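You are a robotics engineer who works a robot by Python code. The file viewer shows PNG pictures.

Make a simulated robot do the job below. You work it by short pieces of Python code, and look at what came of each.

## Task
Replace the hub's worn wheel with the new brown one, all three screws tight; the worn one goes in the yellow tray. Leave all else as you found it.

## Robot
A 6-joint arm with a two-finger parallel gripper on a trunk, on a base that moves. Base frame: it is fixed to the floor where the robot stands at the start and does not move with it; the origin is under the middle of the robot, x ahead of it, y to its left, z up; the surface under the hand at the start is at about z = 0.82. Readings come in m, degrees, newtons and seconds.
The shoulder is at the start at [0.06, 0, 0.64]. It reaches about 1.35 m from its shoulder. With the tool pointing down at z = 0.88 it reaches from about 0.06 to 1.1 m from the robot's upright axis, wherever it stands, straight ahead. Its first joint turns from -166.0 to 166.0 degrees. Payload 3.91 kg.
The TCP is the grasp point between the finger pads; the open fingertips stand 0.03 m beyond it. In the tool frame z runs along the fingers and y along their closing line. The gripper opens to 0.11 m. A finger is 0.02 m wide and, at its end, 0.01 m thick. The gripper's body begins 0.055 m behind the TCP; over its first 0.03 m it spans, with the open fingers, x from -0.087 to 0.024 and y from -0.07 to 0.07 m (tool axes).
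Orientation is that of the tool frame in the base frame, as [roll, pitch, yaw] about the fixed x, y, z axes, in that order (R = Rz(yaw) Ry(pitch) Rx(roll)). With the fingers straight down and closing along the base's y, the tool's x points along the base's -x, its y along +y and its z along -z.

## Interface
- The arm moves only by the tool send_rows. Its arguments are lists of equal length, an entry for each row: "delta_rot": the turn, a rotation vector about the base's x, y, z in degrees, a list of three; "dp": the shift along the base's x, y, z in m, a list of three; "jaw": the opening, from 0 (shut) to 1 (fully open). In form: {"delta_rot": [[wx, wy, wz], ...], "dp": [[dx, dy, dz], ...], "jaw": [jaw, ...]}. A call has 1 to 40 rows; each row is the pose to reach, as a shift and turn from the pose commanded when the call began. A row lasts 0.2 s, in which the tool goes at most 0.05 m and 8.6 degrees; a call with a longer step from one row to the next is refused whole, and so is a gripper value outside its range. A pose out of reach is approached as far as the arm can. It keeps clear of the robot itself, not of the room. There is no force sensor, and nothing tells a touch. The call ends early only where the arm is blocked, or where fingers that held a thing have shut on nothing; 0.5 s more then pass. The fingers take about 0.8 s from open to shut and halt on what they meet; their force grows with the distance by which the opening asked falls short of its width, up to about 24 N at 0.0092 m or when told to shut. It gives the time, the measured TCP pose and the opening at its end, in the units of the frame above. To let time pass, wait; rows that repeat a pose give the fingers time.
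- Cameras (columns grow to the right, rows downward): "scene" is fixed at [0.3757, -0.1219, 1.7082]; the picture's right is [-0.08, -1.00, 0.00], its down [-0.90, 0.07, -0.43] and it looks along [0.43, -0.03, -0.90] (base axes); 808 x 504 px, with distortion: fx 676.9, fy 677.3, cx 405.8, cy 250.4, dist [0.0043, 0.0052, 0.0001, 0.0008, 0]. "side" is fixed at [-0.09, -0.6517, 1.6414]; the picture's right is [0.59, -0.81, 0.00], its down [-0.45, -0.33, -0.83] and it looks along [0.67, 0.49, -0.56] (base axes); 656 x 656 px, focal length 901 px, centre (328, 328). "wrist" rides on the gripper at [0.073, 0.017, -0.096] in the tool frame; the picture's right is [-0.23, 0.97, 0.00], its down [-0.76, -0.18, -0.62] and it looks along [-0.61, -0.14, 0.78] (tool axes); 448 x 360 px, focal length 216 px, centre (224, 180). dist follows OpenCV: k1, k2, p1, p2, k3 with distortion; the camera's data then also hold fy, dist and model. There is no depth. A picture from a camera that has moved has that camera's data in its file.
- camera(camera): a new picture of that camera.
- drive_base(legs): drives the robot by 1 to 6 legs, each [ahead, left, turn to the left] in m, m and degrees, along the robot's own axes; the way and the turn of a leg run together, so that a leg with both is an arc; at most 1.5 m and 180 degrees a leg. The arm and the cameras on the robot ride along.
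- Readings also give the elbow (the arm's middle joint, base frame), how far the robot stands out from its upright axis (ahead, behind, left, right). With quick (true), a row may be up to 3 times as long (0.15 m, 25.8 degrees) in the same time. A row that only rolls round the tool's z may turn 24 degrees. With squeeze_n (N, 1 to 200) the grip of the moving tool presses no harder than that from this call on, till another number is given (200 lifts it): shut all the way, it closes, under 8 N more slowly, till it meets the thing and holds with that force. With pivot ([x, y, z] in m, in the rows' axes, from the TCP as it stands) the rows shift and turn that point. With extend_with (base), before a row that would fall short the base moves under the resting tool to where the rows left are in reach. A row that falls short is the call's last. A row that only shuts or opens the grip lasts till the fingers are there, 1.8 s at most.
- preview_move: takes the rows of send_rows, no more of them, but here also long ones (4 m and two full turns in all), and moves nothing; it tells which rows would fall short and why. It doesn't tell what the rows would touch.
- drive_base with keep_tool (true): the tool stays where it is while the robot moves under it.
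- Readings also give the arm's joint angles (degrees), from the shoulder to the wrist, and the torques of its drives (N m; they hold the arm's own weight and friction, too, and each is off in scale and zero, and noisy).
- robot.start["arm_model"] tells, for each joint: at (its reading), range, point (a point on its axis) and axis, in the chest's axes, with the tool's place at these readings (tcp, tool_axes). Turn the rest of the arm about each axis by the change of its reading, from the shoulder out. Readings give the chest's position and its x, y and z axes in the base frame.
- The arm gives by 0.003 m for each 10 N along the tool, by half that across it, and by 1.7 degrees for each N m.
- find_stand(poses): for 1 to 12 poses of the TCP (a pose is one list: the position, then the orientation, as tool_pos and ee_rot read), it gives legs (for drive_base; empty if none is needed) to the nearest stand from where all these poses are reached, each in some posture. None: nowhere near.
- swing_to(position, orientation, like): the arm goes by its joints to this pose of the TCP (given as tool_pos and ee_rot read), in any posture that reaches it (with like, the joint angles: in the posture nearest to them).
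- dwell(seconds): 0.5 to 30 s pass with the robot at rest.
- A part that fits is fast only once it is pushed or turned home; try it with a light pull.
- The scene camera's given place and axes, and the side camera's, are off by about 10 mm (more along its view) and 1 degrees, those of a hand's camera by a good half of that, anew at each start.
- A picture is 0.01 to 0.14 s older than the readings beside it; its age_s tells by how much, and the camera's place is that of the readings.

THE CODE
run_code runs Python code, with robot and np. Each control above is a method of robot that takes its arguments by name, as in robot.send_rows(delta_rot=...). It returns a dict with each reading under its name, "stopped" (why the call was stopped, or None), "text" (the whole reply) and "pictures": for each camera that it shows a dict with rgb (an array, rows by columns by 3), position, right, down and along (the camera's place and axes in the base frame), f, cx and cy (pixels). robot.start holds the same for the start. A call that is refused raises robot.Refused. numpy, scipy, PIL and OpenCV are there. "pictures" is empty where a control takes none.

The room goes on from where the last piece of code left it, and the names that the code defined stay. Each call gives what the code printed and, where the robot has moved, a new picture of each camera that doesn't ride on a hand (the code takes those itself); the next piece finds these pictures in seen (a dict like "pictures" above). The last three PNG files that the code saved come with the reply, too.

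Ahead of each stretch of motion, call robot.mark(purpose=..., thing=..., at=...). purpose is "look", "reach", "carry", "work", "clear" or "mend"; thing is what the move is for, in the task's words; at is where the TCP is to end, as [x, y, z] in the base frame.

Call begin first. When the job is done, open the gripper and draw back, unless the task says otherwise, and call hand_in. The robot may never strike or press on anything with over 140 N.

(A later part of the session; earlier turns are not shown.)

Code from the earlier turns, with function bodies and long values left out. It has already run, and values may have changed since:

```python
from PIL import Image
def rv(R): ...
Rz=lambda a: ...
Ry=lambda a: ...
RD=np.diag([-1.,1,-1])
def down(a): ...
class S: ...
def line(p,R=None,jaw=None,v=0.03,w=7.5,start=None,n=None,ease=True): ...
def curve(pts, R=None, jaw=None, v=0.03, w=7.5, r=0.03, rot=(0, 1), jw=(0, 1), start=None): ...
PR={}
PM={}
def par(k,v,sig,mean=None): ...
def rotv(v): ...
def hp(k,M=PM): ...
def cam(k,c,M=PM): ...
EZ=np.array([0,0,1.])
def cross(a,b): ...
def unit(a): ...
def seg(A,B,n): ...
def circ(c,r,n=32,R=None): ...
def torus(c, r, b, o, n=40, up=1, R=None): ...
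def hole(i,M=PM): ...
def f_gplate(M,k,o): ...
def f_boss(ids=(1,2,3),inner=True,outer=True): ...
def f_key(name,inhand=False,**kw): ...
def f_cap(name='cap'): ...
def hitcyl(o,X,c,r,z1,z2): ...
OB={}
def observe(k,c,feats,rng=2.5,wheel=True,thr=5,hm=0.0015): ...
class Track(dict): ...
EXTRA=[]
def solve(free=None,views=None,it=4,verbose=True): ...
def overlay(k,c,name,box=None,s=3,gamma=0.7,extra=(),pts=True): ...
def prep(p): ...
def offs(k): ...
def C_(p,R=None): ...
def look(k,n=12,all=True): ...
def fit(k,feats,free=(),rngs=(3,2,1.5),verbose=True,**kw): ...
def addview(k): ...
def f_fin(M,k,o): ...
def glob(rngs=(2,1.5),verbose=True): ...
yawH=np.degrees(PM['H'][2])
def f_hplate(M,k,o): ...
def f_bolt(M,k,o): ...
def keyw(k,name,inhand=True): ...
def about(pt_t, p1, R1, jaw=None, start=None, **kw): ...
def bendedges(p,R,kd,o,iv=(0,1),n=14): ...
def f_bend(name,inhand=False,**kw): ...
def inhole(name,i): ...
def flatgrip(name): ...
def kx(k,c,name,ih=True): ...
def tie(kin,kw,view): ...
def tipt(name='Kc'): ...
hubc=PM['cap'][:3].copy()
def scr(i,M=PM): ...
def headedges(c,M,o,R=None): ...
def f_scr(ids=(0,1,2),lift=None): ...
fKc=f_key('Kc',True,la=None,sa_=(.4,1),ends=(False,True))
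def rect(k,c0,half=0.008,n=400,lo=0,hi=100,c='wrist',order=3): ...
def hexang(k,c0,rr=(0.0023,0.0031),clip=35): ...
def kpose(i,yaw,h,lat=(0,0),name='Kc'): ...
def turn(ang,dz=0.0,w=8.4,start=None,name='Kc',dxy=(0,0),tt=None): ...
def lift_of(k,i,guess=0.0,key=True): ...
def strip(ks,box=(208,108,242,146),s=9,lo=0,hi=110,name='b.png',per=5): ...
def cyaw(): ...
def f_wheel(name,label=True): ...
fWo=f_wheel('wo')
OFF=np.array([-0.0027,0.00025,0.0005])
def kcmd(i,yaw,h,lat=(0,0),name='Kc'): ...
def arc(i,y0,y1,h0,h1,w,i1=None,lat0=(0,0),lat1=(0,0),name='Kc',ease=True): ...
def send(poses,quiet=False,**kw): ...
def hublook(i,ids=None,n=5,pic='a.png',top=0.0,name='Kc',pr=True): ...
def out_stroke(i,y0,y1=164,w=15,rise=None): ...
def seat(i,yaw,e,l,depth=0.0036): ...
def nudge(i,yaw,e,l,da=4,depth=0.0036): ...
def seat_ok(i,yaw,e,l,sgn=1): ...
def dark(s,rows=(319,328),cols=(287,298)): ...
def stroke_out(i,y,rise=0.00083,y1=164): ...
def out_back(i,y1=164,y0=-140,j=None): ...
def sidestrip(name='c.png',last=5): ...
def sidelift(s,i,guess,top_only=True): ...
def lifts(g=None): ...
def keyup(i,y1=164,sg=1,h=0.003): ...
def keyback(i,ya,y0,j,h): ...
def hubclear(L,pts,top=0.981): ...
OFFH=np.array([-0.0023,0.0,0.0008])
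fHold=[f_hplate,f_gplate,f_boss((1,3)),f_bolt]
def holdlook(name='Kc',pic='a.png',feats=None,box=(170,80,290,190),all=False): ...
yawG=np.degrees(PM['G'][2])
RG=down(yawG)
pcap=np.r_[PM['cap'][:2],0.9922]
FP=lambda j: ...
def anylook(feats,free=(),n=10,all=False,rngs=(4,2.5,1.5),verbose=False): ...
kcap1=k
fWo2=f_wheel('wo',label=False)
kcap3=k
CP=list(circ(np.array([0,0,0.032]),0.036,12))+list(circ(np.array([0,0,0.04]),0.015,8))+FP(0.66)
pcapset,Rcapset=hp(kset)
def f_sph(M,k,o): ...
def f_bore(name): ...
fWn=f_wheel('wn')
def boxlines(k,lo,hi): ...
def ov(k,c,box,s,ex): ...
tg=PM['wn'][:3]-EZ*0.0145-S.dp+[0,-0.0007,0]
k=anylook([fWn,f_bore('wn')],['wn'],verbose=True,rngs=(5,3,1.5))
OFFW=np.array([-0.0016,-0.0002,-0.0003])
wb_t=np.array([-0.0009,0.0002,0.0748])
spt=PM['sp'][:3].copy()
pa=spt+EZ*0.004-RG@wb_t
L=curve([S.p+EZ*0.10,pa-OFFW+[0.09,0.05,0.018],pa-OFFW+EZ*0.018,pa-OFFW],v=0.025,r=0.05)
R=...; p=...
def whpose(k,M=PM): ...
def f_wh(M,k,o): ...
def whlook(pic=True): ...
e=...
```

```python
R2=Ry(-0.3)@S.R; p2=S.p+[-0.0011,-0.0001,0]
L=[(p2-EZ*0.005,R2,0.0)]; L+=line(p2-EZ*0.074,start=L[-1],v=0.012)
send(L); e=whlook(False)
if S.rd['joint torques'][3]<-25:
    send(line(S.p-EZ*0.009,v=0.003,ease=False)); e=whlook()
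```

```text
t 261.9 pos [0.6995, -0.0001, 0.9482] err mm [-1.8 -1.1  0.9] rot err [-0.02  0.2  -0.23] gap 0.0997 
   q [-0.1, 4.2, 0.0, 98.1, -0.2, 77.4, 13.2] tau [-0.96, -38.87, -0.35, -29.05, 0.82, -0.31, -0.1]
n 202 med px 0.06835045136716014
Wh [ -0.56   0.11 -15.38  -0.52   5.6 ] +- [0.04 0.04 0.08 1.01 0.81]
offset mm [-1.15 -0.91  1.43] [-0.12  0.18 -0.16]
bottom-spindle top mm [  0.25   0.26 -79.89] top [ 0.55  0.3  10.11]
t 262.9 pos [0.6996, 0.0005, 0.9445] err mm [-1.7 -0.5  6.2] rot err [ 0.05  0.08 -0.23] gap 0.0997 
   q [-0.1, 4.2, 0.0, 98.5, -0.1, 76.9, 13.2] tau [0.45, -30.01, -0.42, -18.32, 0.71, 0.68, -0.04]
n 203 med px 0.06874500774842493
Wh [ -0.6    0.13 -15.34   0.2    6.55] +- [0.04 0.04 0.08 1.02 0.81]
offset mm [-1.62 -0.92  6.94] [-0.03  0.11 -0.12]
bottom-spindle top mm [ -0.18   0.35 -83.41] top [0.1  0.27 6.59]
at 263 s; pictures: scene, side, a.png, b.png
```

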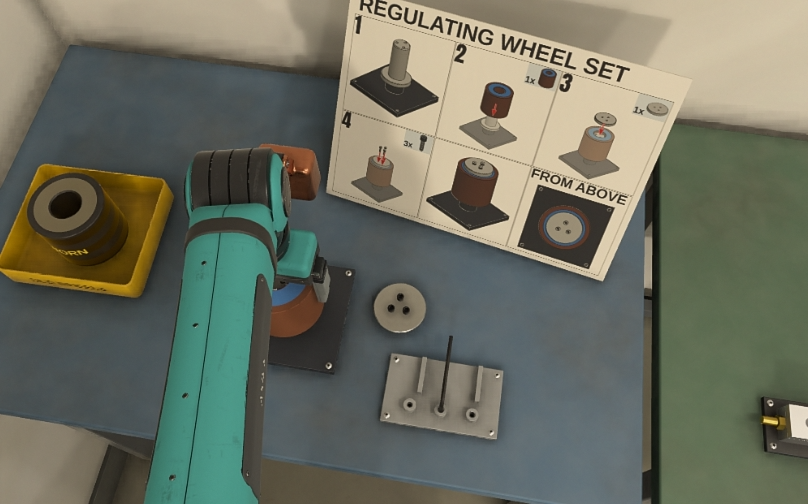

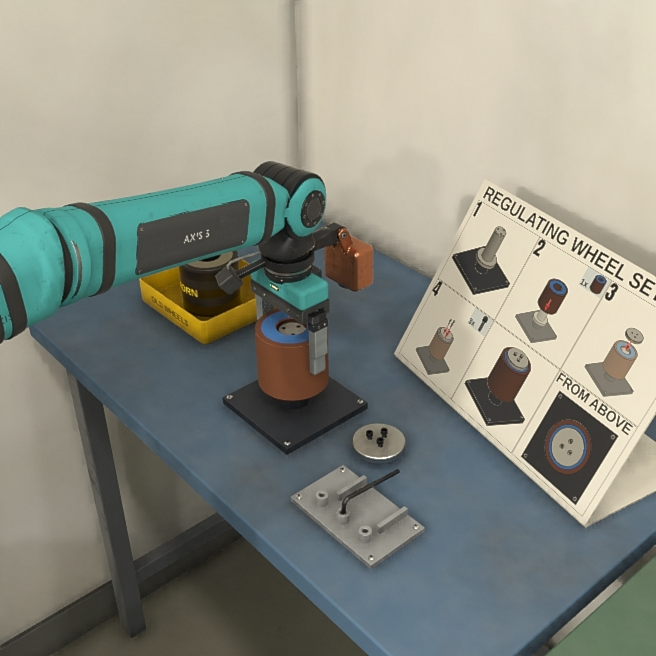

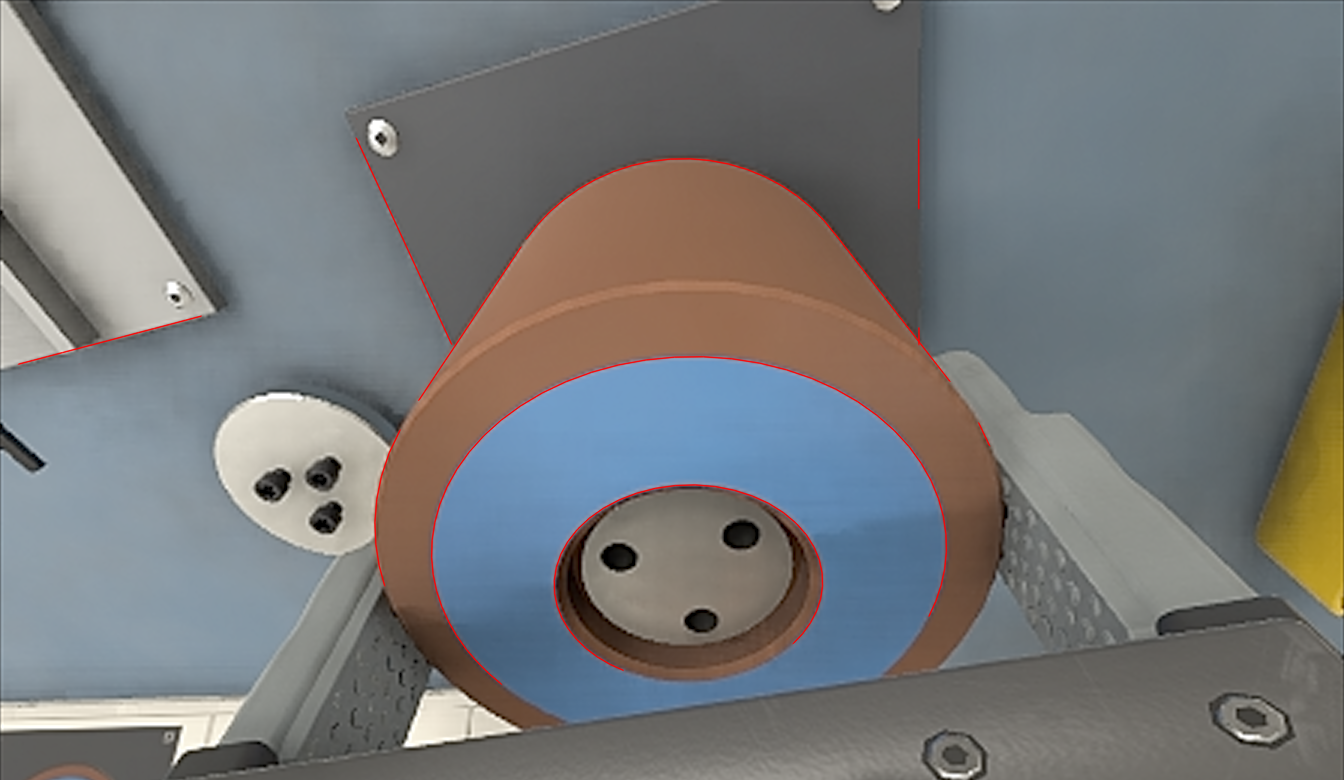

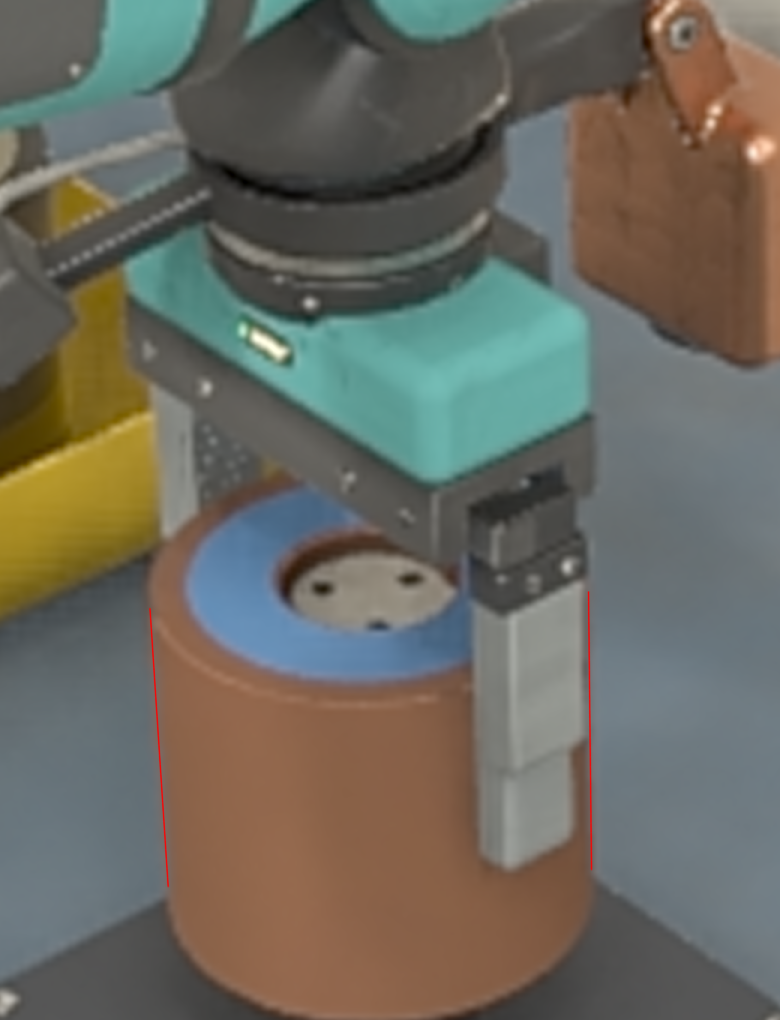

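```python
k=S.k; fit(k,[f_gplate,f_hplate,f_wh,f_sph],['Wh'],verbose=False); c,R=whpose(k); print('wheel top - spindle top',(c-spt)*1000,'old',(PM['wo'][:3]-spt)*1000)
assert abs((c-PM['wo'][:3])[2])<0.0005
PM['wn'][:3]=c; PR['wn'][0][:3]=c
robot.mark(purpose='clear',thing='new brown wheel',at=[0.70,0.0,1.01])
send([(S.p+EZ*0.003,S.R,0.0),(S.p+EZ*0.003,S.R,1.0)])
robot.mark(purpose='reach',thing='cap with its three screws',at=[float(v) for v in pcapset])
OFFS=np.array([-0.003,-0.0006,0.0005])
L=curve([S.p+EZ*0.078,pcapset-OFFS+EZ*0.16,pcapset-OFFS+EZ*0.012],RG,jaw=0.8,v=0.03,r=0.035,jw=(.55,.9))
print([round(hubclear([l],FP(l[2]),0.96),3) for l in L]); assert min(hubclear([l],FP(l[2]),0.96) for l in L)>0.002
send(L)
par('cp',np.r_[pcapset[:2],0.835,0.036,0.00157],[.005,.005,.003,1e-5,1e-5])
k=anylook([f_gplate,f_hplate,f_cap('cp'),f_fin],['cp'],verbose=True)
overlay(k,'wrist','a.png',(110,40,370,240),5,pts=False)
```

```text
wheel top - spindle top [-0.1967  0.1576  6.0077] old [-0.067  -0.0225  6.1078]
t 263.6 pos [0.6977, -0.0, 0.9431] err mm [-3.6 -1.   1.8] rot err [ 0.08  0.18 -0.23] gap 0.1098 
   q [-0.1, 4.2, 0.0, 98.8, -0.1, 76.6, 13.2] tau [0.43, -28.6, -0.66, -21.75, -0.09, -0.4, -0.06]
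[np.float64(0.004), np.float64(0.004), np.float64(0.021), np.float64(0.029), np.float64(0.028), np.float64(0.028), np.float64(0.026), np.float64(0.031), np.float64(0.037), np.float64(0.039), np.float64(0.042), np.float64(0.042), np.float64(0.042)]
t 266.8 pos [0.6931, -0.1485, 0.8706] err mm [-4.7 -0.2  2. ] rot err [ 0.24  0.15 -0.13] gap 0.0871 
   q [13.3, 7.0, 0.0, 103.1, 0.1, 69.9, -0.2] tau [0.34, -32.76, -0.46, -21.37, 0.01, -0.31, -0.02]
n 173 med px 0.22727290913461828
dv100 [ 0.2  -0.63 -0.3  -1.03  0.08  0.85] +- [0.12 0.22 0.3  1.47 1.51 1.04]
cp [ 694.8  -149.07  833.79   36.      1.57] +- [0.27 0.25 0.42 0.01 0.01]
offset mm [-3.89 -1.73  1.41] [ 0.19  0.19 -0.12]
at 267 s; pictures: scene, side, a.png
```

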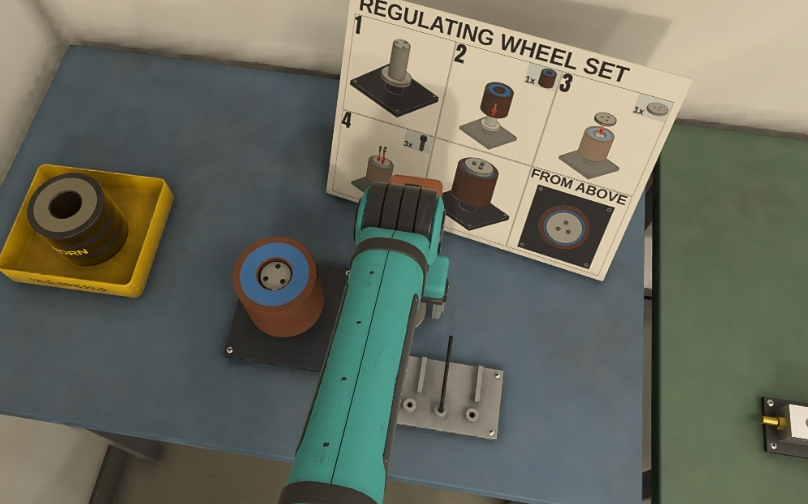

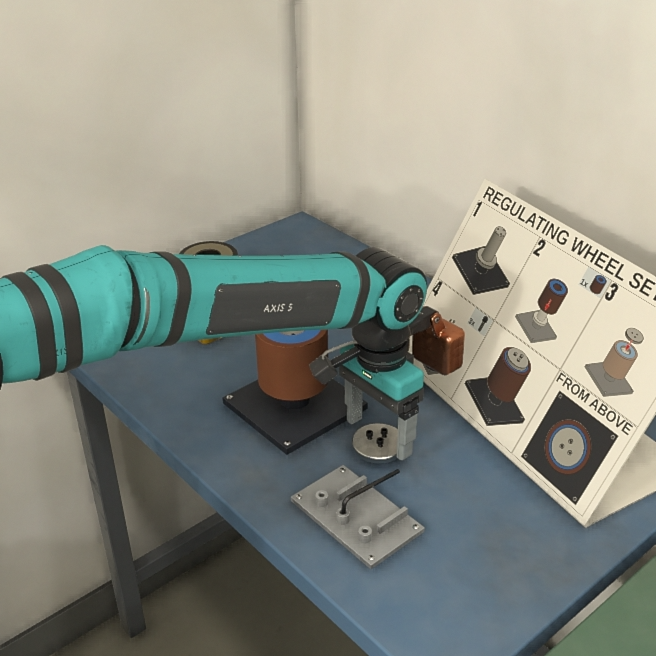

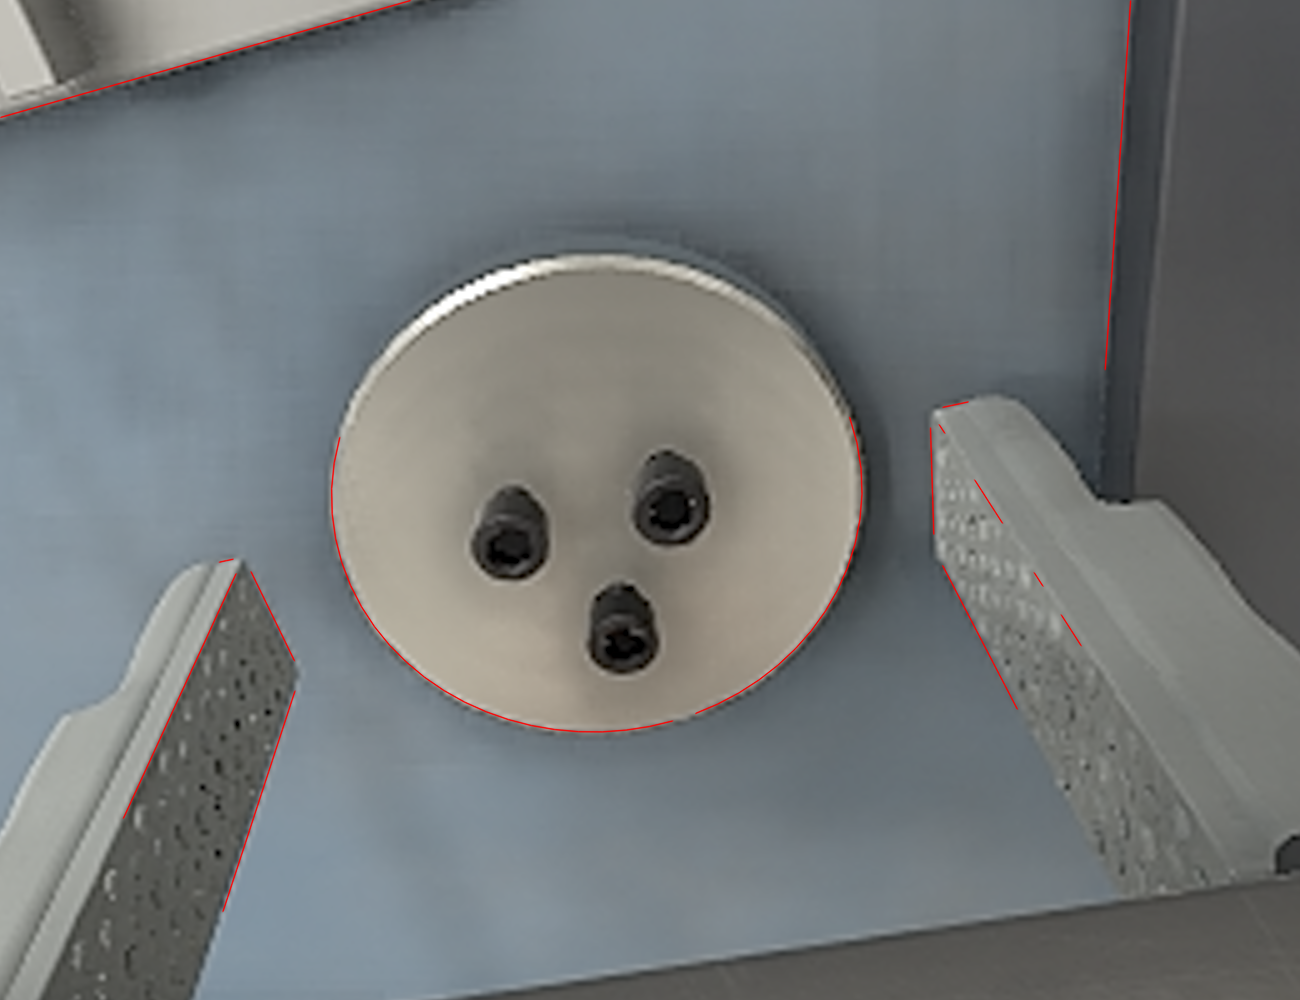

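```python
tg=PM['cp'][:3]+EZ*0.0224-np.array([-0.0034,-0.0012,0.001])
L=line(tg,RG,jaw=0.72,v=0.006); L+=[(tg,RG,0.0)]
send(L)
k=anylook([f_gplate,f_hplate,f_cap('cp')],['cp']); p,R=hp(k); ct=R.T@(PM['cp'][:3]-p); print('cap top in hand',ct)
robot.mark(purpose='carry',thing='cap with its three screws',at=[float(v) for v in pcap])
OFFC=np.array([-0.0019,-0.0004,-0.0003])
pa=PM['cap'][:3]+EZ*0.007-RG@ct-OFFC
L=curve([S.p+EZ*0.165,pa+EZ*0.022,pa],v=0.025,r=0.035)
L=[(S.p+EZ*0.004,RG,0.0)]+L
print([round(hubclear([l],CP,0.96),3) for l in L]); assert hubclear(L[:-1],CP,0.96)>0.004
send(L)
par('Ch',np.r_[ct,0,0,0],[.002,.001,.002,.02,.02,.05])
def chpose(k,M=PM):
    p,R=hp(k,M); w=M['Ch']; return p+R@w[:3],R@rotv(w[3:])@RD
def f_ch(M,k,o):
    c,R=chpose(k,M); X,m=torus(c,M['cap'][3],M['cap'][4],o,60,1,R); out=[(X,m,1)]
    for i in range(3):
        a=i*2*np.pi/3; out+=headedges(c+R@np.array([np.cos(a),np.sin(a),0])*0.012,M,o,R)
    return out
def f_wnh(M,k,o):
    c=M['wn']; X,m=torus(c[:3],c[4],c[5],o,72); Y=circ(c[:3],c[3],72); cp,_=chpose(k)
    vis=lambda Z:~hitcyl(o,Z,cp,0.0385,cp[2]-0.011,cp[2])
    return [(X,m&vis(X),1),(Y,vis(Y),1)]
def chlook():
    k=anylook([f_gplate,f_hplate,f_wnh,f_ch],['Ch'],verbose=['Ch']); c,R=chpose(k); e=c-PM['cap'][:3]; a=rv(R@Rz(-yawG-np.degrees(PM['sc'][1])))
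    print('cap-seat mm',np.round(e*1000,2),'rot',np.round(a,2)); overlay(k,'wrist','a.png',(110,40,370,240),5,pts=False); return e,a
e,a=chlook()
```

```text
t 268.8 pos [0.6961, -0.1475, 0.8565] err mm [-2.1  0.4  1.3] rot err [-0.26 -0.25 -0.33] gap 0.0718 
   q [13.1, 7.4, 0.0, 104.2, -0.2, 68.0, 0.1] tau [-0.42, -31.78, -0.46, -19.91, 0.34, -0.17, -0.05]
offset mm [-2.89 -0.73  0.91] [-0.29 -0.22 -0.26]
cap top in hand [ 0.0005 -0.0001  0.0222]
[np.float64(0.049), np.float64(0.049), np.float64(0.049), np.float64(0.049), np.float64(0.049), np.float64(0.049), np.float64(0.049), np.float64(0.041), np.float64(0.03), np.float64(0.029), np.float64(0.021), np.float64(0.021), np.float64(0.021), np.float64(0.012), np.float64(-0.0)]
t 272.3 pos [0.7001, 0.0001, 0.9989] err mm [-2.4 -0.1 -0.6] rot err [ 0.1  -0.02 -0.23] gap 0.0718 
   q [0.0, 4.0, 0.0, 93.0, 0.0, 82.7, 13.0] tau [0.91, -32.77, -0.71, -23.58, 0.05, -0.42, -0.07]
n 208 med px 0.15822518302380717
Ch [  1.29   0.48  21.79  10.89 -14.13 -27.38] +- [0.19 0.06 0.29 5.03 5.   4.66]
offset mm [-1.16 -0.92  0.24] [ 0.05 -0.18 -0.08]
cap-seat mm [0.18 0.21 7.91] rot [-0.74 -0.83  1.4 ]
at 272 s; pictures: scene, side, a.png
```

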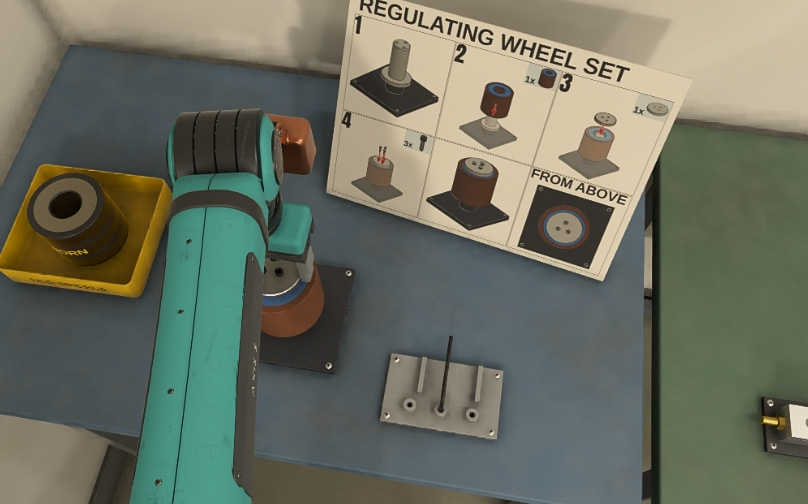

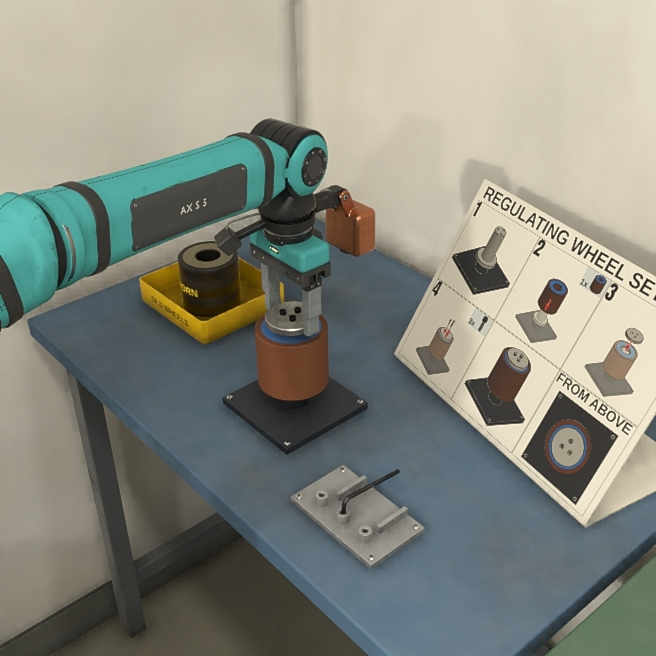

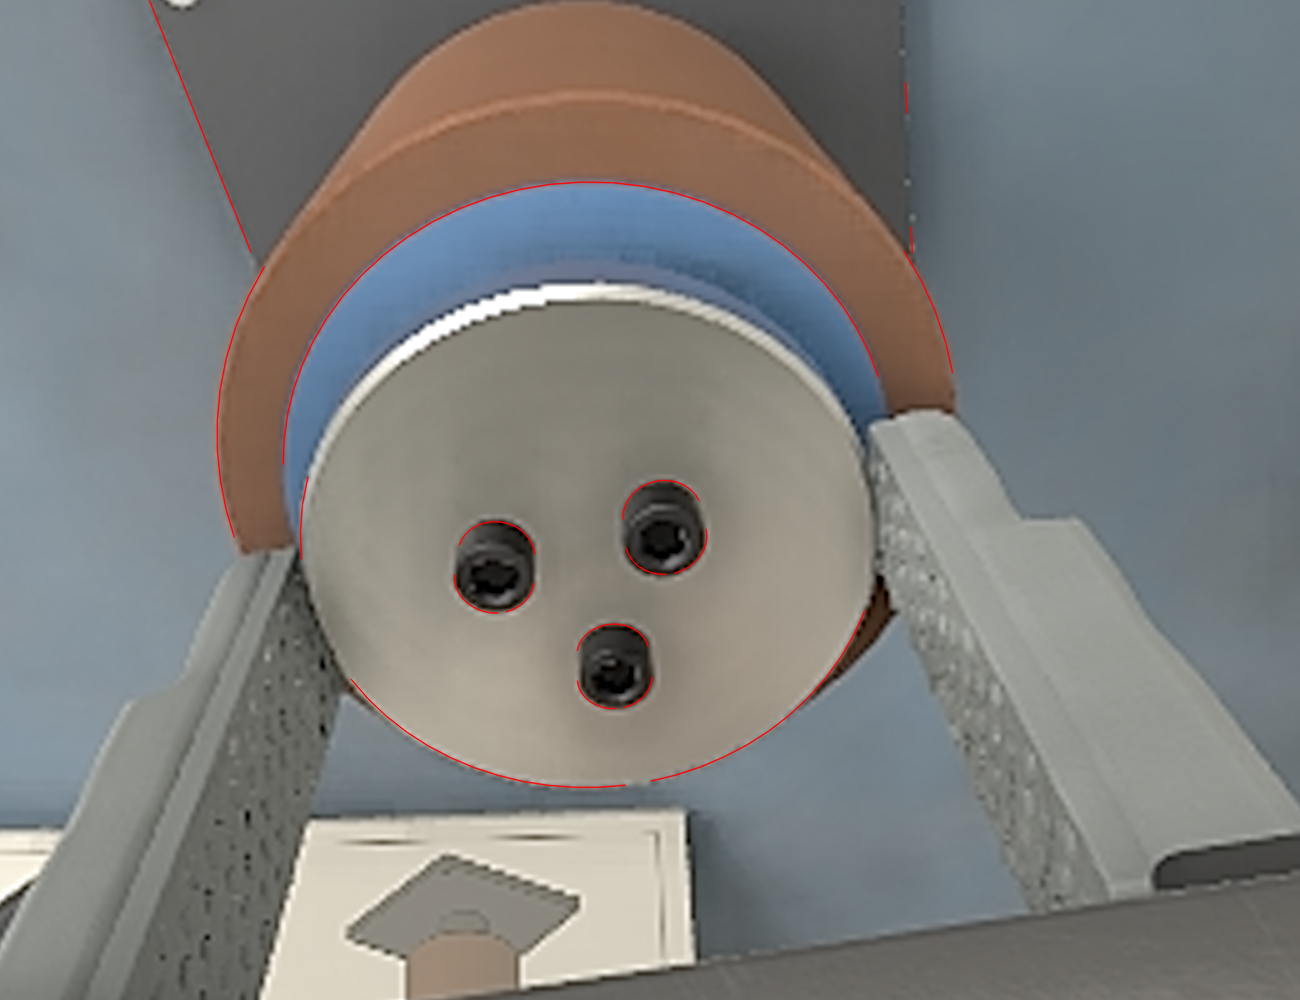

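```python
def f_caponly(M,k,o):
    c,R=chpose(k,M); X,m=torus(c,M['cap'][3],M['cap'][4],o,60,1,R); return [(X,m,1)]
def headxy(k,i,z,guess=None):
    par('hxy',scr(i)[:2] if guess is None else guess,0.003); keep=OB[k,'wrist']
    def f(M,k_,o):
        (X,m,w),(Y,n,w2)=headedges(np.r_[M['hxy'],z],M,o); return [(X,m,1),(Y,n,1)]
    for rng in (2.5,1.5,1.2):
        observe(k,'wrist',[f],rng); solve(['hxy'],[(k,'wrist')],verbose=False)
    n=OB[k,'wrist'][0][1].sum(); OB[k,'wrist']=keep; return PM['hxy'].copy(),n
def capstate(k,wf):
    par('Ch',np.r_[ct,0,0,0],[.002,.001,.0005,.003,.003,.05])
    fit(k,[f_gplate,f_hplate,wf,f_caponly],['Ch'],verbose=False); c,R=chpose(k); H=np.array([headxy(k,i,max(c[2],0.974),scr(i)[:2]+(c-PM['cap'][:3])[:2])[0] for i in range(3)]); T=np.array([scr(i)[:2] for i in range(3)]); r=T-T.mean(0)
    print(k,'cap',np.round((c-PM['cap'][:3])*1000,2),'in hand',np.round(PM['Ch'][:3]*1000,2),'heads',np.round((H-T)*1000,2).tolist(),'yaw',np.degrees(np.mean(r[:,0]*(H-T)[:,1]-r[:,1]*(H-T)[:,0])/0.012**2).round(2)); return c-PM['cap'][:3],H
kk=S.k
capstate(kcap1,fWo); capstate(kcap3,fWo2); e,H=capstate(kk,f_wnh)
print([hexang(kk,np.r_[H[i],0.976+e[2]],(.002,.0029),28) for i in range(3)])
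```

```text
v86 cap [-0.19 -0.    0.27] in hand [ 0.19  0.12 21.74] heads [[0.15, -0.19], [0.06, 0.14], [-0.03, 0.03]] yaw -0.48
v88 cap [0.87 0.19 8.34] in hand [ 0.3   0.17 21.77] heads [[0.03, 0.97], [0.07, 0.86], [0.15, 0.99]] yaw 0.11
v102 cap [ 0.72 -0.39  7.74] in hand [ 0.63  0.02 21.96] heads [[0.57, 0.67], [-0.01, -0.13], [0.27, 0.12]] yaw 1.5
[(np.float64(-10.4), np.float64(0.45)), (np.float64(-18.5), np.float64(0.83)), (np.float64(-18.4), np.float64(2.11))]
at 272 s; pictures: none, as the robot has not moved
```

```python
p1=S.p+[-0.0005,0.0002,0]; R1=Rz(-0.3)@S.R
send([(p1-EZ*d_,R1,0.0) for d_ in (0.002,0.004,0.006,0.008,0.0105)])
k=anylook([f_gplate,f_hplate,f_wnh],all=True); e,H=capstate(k,f_wnh)
overlay(k,'wrist','a.png',(110,40,370,240),5,pts=False,extra=[circ(scr(i)+EZ*0.0101,0.0048,32) for i in range(3)])
lifts([0.0041]*3); sidestrip(last=2)
```

```text
t 273.6 pos [0.6993, 0.0002, 0.9929] err mm [-2.7 -0.2  3.9] rot err [ 0.07 -0.12  0.07] gap 0.0718 
   q [0.1, 3.9, 0.0, 93.8, 0.1, 81.8, 13.0] tau [2.07, -27.56, -0.43, -19.66, -0.56, 0.06, -0.17]
offset mm [-1.93 -0.89  3.41] [ 0.07 -0.21  0.25]
v103 cap [-0.66 -0.04  0.34] in hand [ 0.77  0.1  22.03] heads [[0.04, -0.11], [0.03, 0.05], [0.02, -0.02]] yaw -0.18
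lifts mm [4.34 4.09 3.98]
at 274 s; pictures: scene, side, a.png, c.png
```

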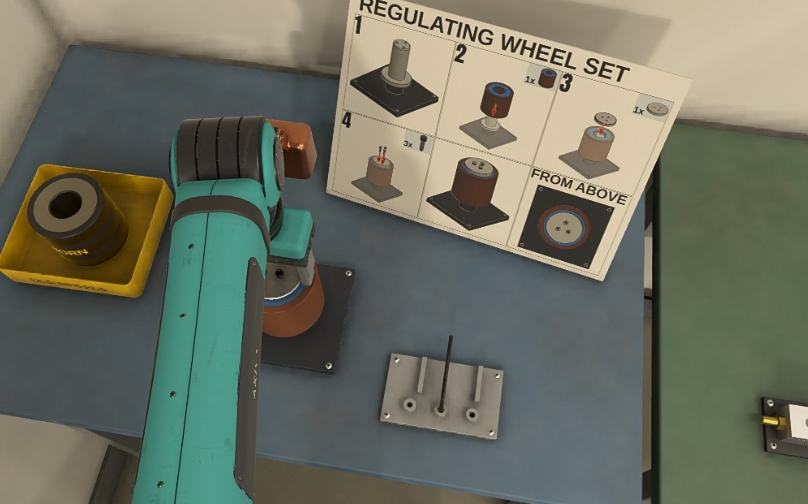

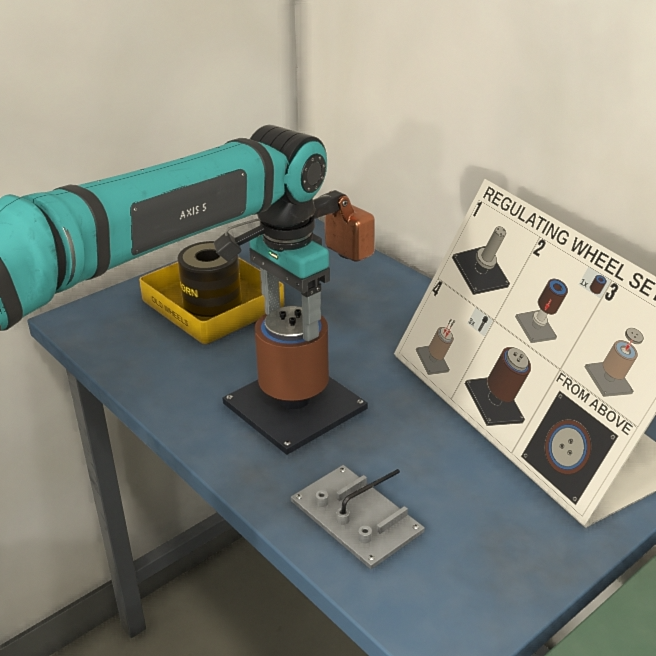

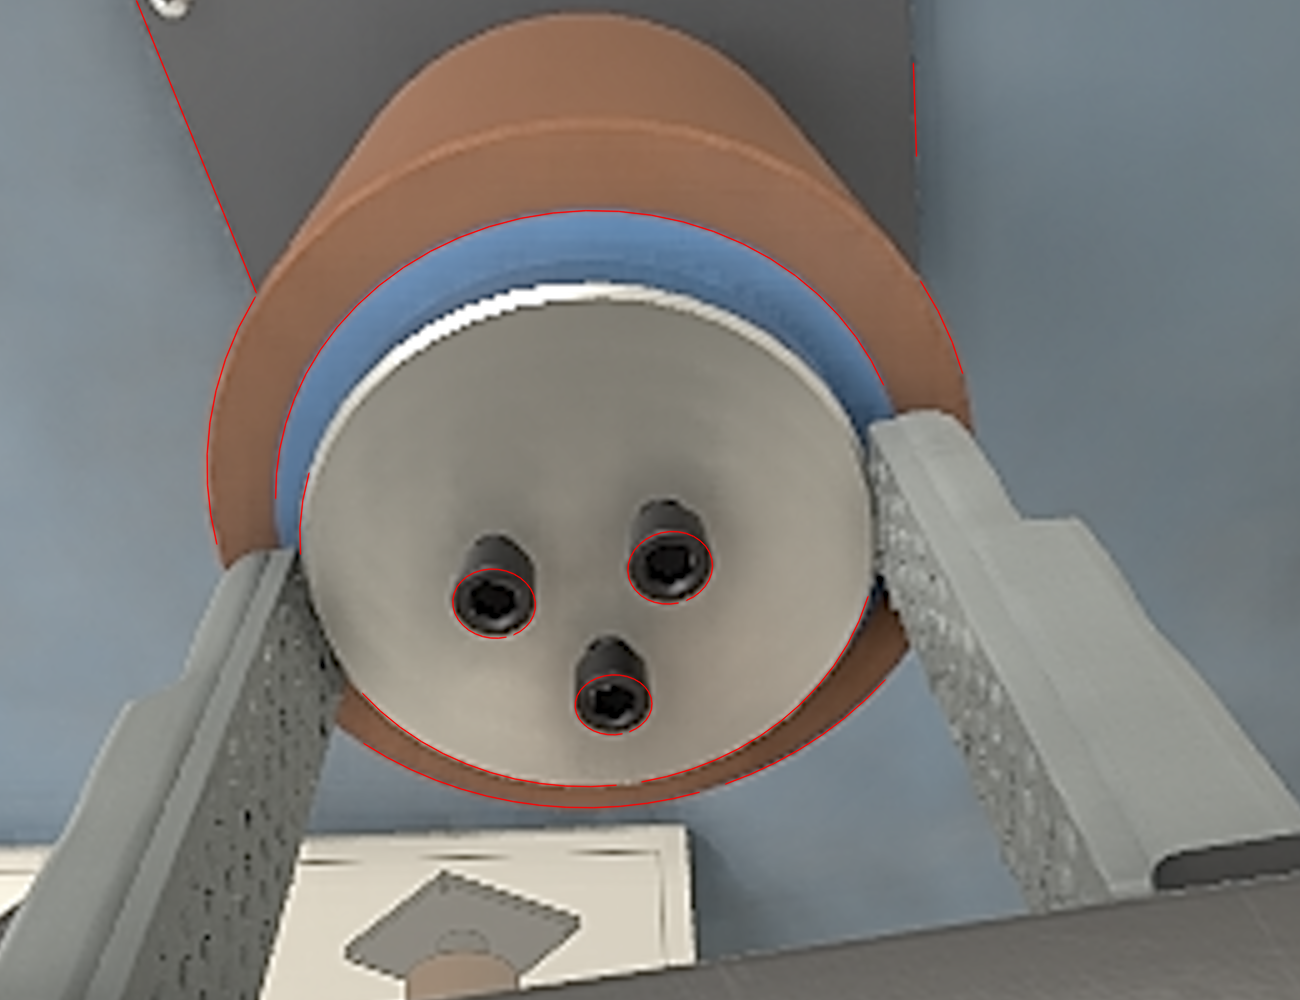

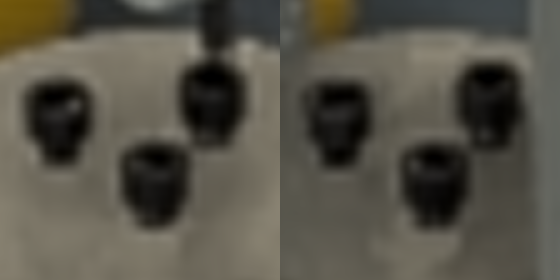

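```python
print([hexang(k,scr(i)+EZ*0.0101,(.002,.0029),28) for i in range(3)])
kseat=k
par('K2',PM['K1'],[.003]*3+[.1]*3); EXTRA.append(inhole('K2',2))
for rng in (3,2,1.5):
    observe(k,'scene',[f_key('K2',sa_=None)],rng); observe(k,'side',[f_key('K2',sa_=(0,.3),ends=(True,False))],rng); solve(['K2'],[(k,'scene'),(k,'side')],verbose=rng==1.5)
kp,kR,tip=keyw(k,'K2',False); print((tip-hole(2))*1000,(kp-hole(2))*1000,'\n',Rz(-yawH)@kR)
robot.mark(purpose='clear',thing='cap with its three screws',at=[0.70,0.0,1.025])
p1=S.p+[0.0004,0,0.0025]
send([(p1,S.R,0.0),(p1,S.R,0.8)])
S.capon=True
Rg=Rz(yawH-0.3)@Ry(5.7)@RD
pg=kp-Rg@np.array([0.0085,0,0.0153])
robot.mark(purpose='reach',thing='hex key',at=[float(v) for v in pg])
pre=pg-Rg[:,2]*0.018-OFFH
L=curve([S.p+EZ*0.04,pre+[0.02,0.02,0.135],pre],Rg,jaw=0.135,v=0.03,r=0.04,jw=(.3,.8))
print([round(hubclear([l],FP(l[2])),3) for l in L]); assert min(hubclear([l],FP(l[2])) for l in L[1:])>0.004
send(L)
k=anylook({'wrist':fHold+[f_fin,f_key('K2',sa_=None),f_bend('K2')],'side':[f_key('K2',sa_=(0,.3),la=(.5,1),ends=(True,False))]},['K2'],all=True)
kp,kR,tip=keyw(k,'K2',False); print((tip-hole(2))*1000,(kp-hole(2))*1000,'\n',Rz(-yawH)@kR)
overlay(k,'wrist','a.png',(110,40,350,240),5,pts=False)
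```

```text
[(np.float64(26.0), np.float64(1.13)), (np.float64(-10.0), np.float64(0.7)), (np.float64(-15.9), np.float64(0.64))]
n 202 med px 0.09464875683912795
K2 [  553.51  -192.23   861.27  1327.87  1176.09 -1456.6 ] +- [0.19 0.16 0.27 7.01 9.53 5.55]
[ -0.6094   0.0675 -13.8414] [ 2.8911 -0.5144 18.9266] 
 [[-0.1074  0.9942  0.0016]
 [-0.0071  0.0008 -1.    ]
 [-0.9942 -0.1074  0.0069]]
t 274.3 pos [0.6993, -0.0001, 0.9927] err mm [-3.1 -0.5  1.2] rot err [ 0.1  -0.02  0.07] gap 0.0878 
   q [0.1, 3.9, 0.0, 93.9, 0.1, 81.9, 13.0] tau [-0.05, -29.66, -0.7, -21.74, -0.09, -0.27, -0.01]
[np.float64(-0.005), np.float64(0.016), np.float64(0.02), np.float64(0.019), np.float64(0.018), np.float64(0.028), np.float64(0.061), np.float64(0.094), np.float64(0.124), np.float64(0.141), np.float64(0.152), np.float64(0.158), np.float64(0.163), np.float64(0.166)]
t 278.2 pos [0.5647, -0.1949, 0.8948] err mm [-2.5  0.1  2. ] rot err [-0.    0.    0.09] gap 0.015 
   q [20.9, -1.9, 0.0, 110.8, -0.7, 76.6, -7.4] tau [0.0, -21.42, -0.57, -21.33, 0.1, -0.28, 0.0]
offset mm [-1.8  -0.82  1.77] [0.08 0.04 0.1 ]
[ -0.5803   0.0387 -14.5602] [ 2.5163 -0.602  18.2474] 
 [[-0.0959  0.9954  0.0001]
 [-0.0025 -0.0002 -1.    ]
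 [-0.9954 -0.0959  0.0025]]
at 278 s; pictures: scene, side, a.png
```

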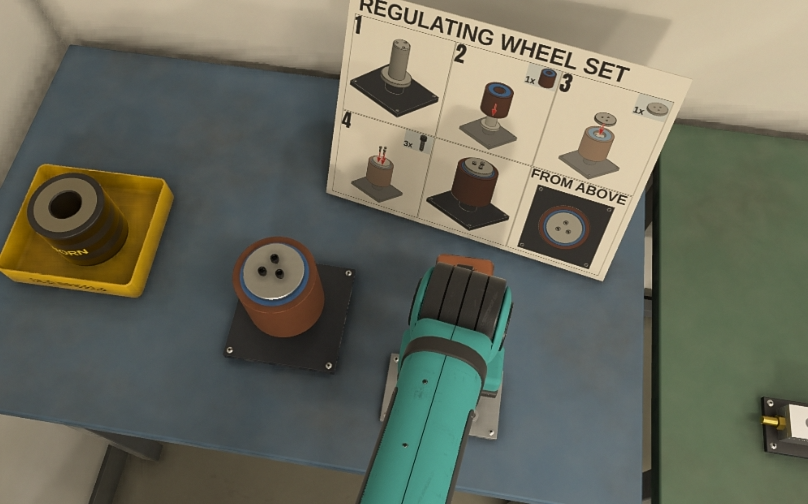

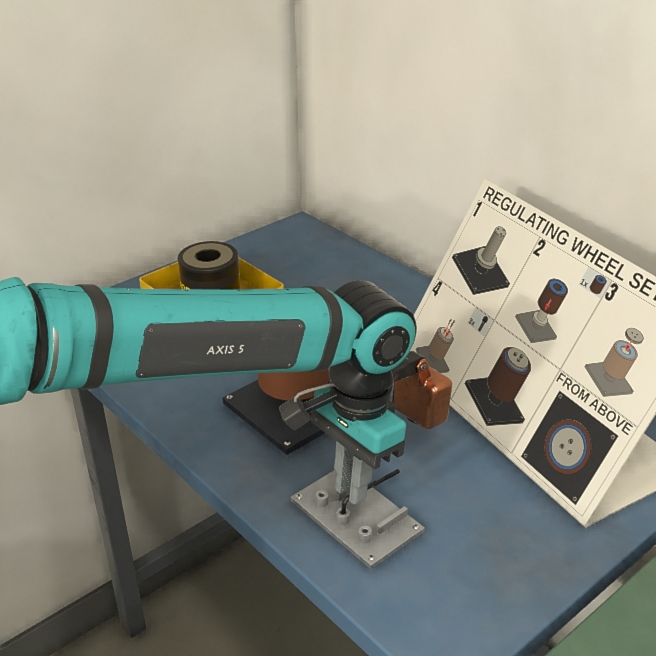

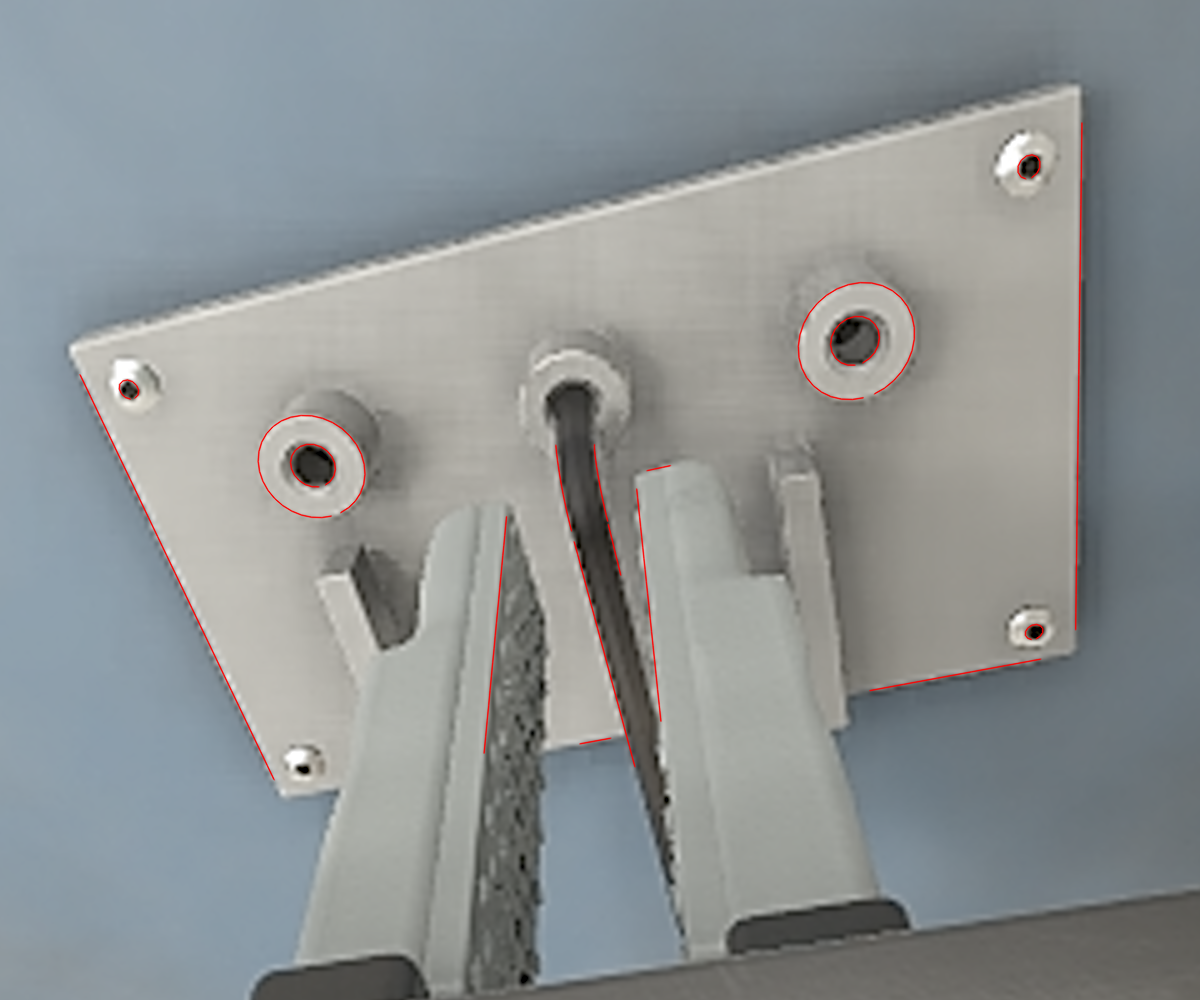

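```python
Rg=Rz(yawH)@Ry(5.7)@RD
pg=kp+EZ*0.0003-Rg@np.array([0.0083,0,0.0153])
L=line(pg-np.array([-0.002,-0.0005,0.0012]),Rg,v=0.008); L+=[(L[-1][0],Rg,0.0)]
send(L)
k=anylook(fHold); p,R=hp(k); ko=R.T@(kp+EZ*0.0003-p); print('key in hand',ko,(R.T@kR)[0,0])
Kc1=PM['Kc'].copy()
par('Kc',np.r_[ko[0]+0.0003,0,ko[2]-0.0003,Kc1[3:]],[.001,.0001,.0002,.002,.002,.002])
EXTRA[:]=[]
Rl=down(150)
pl=hubc+EZ*0.020-Rl[:,0]*0.045-Rl@tipt()
mid=tipt()-[0,0,0.0065]
pu=hole(2)+EZ*(-0.0076+0.004)-down(yawH)@mid
L=about(mid,*C_(pu,down(yawH)),n=2)
L+=line(L[-1][0]+EZ*0.016,start=L[-1],n=2)
L+=curve([L[-1][0]+[0.01,0.01,0.10],pl-OFF+[-0.04,-0.05,0.004],pl-OFF],np.array([0,0,150-yawH]),start=(L[-1][0],down(yawH),0.0),v=0.025,w=8.2,r=0.05,rot=(.05,1))
KP=[tipt()]+[[x,0,0.018] for x in np.linspace(0,-0.085,6)]+[[-0.12,y,-0.035] for y in (-.035,.035)]
print(hubclear(L,KP)); assert hubclear(L,KP)>0.005
robot.mark(purpose='carry',thing='hex key to the screws',at=[float(v) for v in pl])
send(L)
par('cap2',PM['cap'],[.001,.001,.0001,1e-5,1e-5]); PR['wn'][1][:3]=[.0005,.0005,.0001]
par('L4',0.0041,0.0001)
k=anylook([f_gplate,f_cap('cap2'),fWn,f_scr(lift='L4'),fKc],['cap2','wn','Kc'],n=30,all=True,verbose=True); kover=k
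overlay(k,'wrist','a.png',(120,0,340,200),6,pts=False,extra=kx(k,'wrist','Kc'))
Image.fromarray(np.hstack([rect(k,scr(i)+EZ*0.0101) for i in range(3)])).save('b.png')
for i in range(3): print(hexang(k,scr(i)+EZ*0.0101),hexang(k,scr(i)+EZ*0.0101,(.002,.0029),28))
```

```text
t 279.9 pos [0.563, -0.1951, 0.8756] err mm [-1.7 -1.   1.5] rot err [ 0.26  0.25 -0.23] gap 0.0045 
   q [21.0, -1.6, 0.0, 112.6, -0.6, 74.7, -7.5] tau [2.24, -21.23, -0.37, -21.22, -0.42, -0.28, -0.12]
offset mm [-2.36 -1.19  1.03] [ 0.25  0.18 -0.21]
key in hand [0.0081 0.0007 0.0152] -0.0075507011115762005
0.008557592245939327
t 286.1 pos [0.6553, 0.0272, 1.0386] err mm [-1.7  0.6  1.2] rot err [-0.11  0.41 -0.1 ] gap 0.0045 
   q [-2.6, -0.2, 0.0, 93.8, -0.1, 86.5, -147.3] tau [0.92, -24.94, -0.42, -21.15, 0.01, -0.16, -0.04]
n 252 med px 0.14077247803389079
dv106 [ 0.48 -0.18 -0.72  0.3   0.03  0.58] +- [0.1  0.11 0.2  1.38 1.38 1.39]
cap2 [699.6   -0.41 970.11  35.97   1.57] +- [0.1  0.1  0.1  0.01 0.01]
wn [699.85  -0.03 960.03  41.11  50.14   1.7 ] +- [0.09 0.1  0.1  0.07 0.09 0.1 ]
Kc [    7.92     0.03    14.86  1208.65 -1210.12  1211.19] +- [0.25 0.08 0.2  1.96 1.95 1.99]
offset mm [-1.23  0.34 -0.17] [-0.07  0.26 -0.08]
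(np.float64(-19.1), np.float64(0.65)) (np.float64(-18.2), np.float64(0.36))
(np.float64(-23.0), np.float64(1.3)) (np.float64(-23.2), np.float64(1.16))
(np.float64(27.3), np.float64(0.68)) (np.float64(26.4), np.float64(0.48))
at 286 s; pictures: scene, side, a.png, b.png
```

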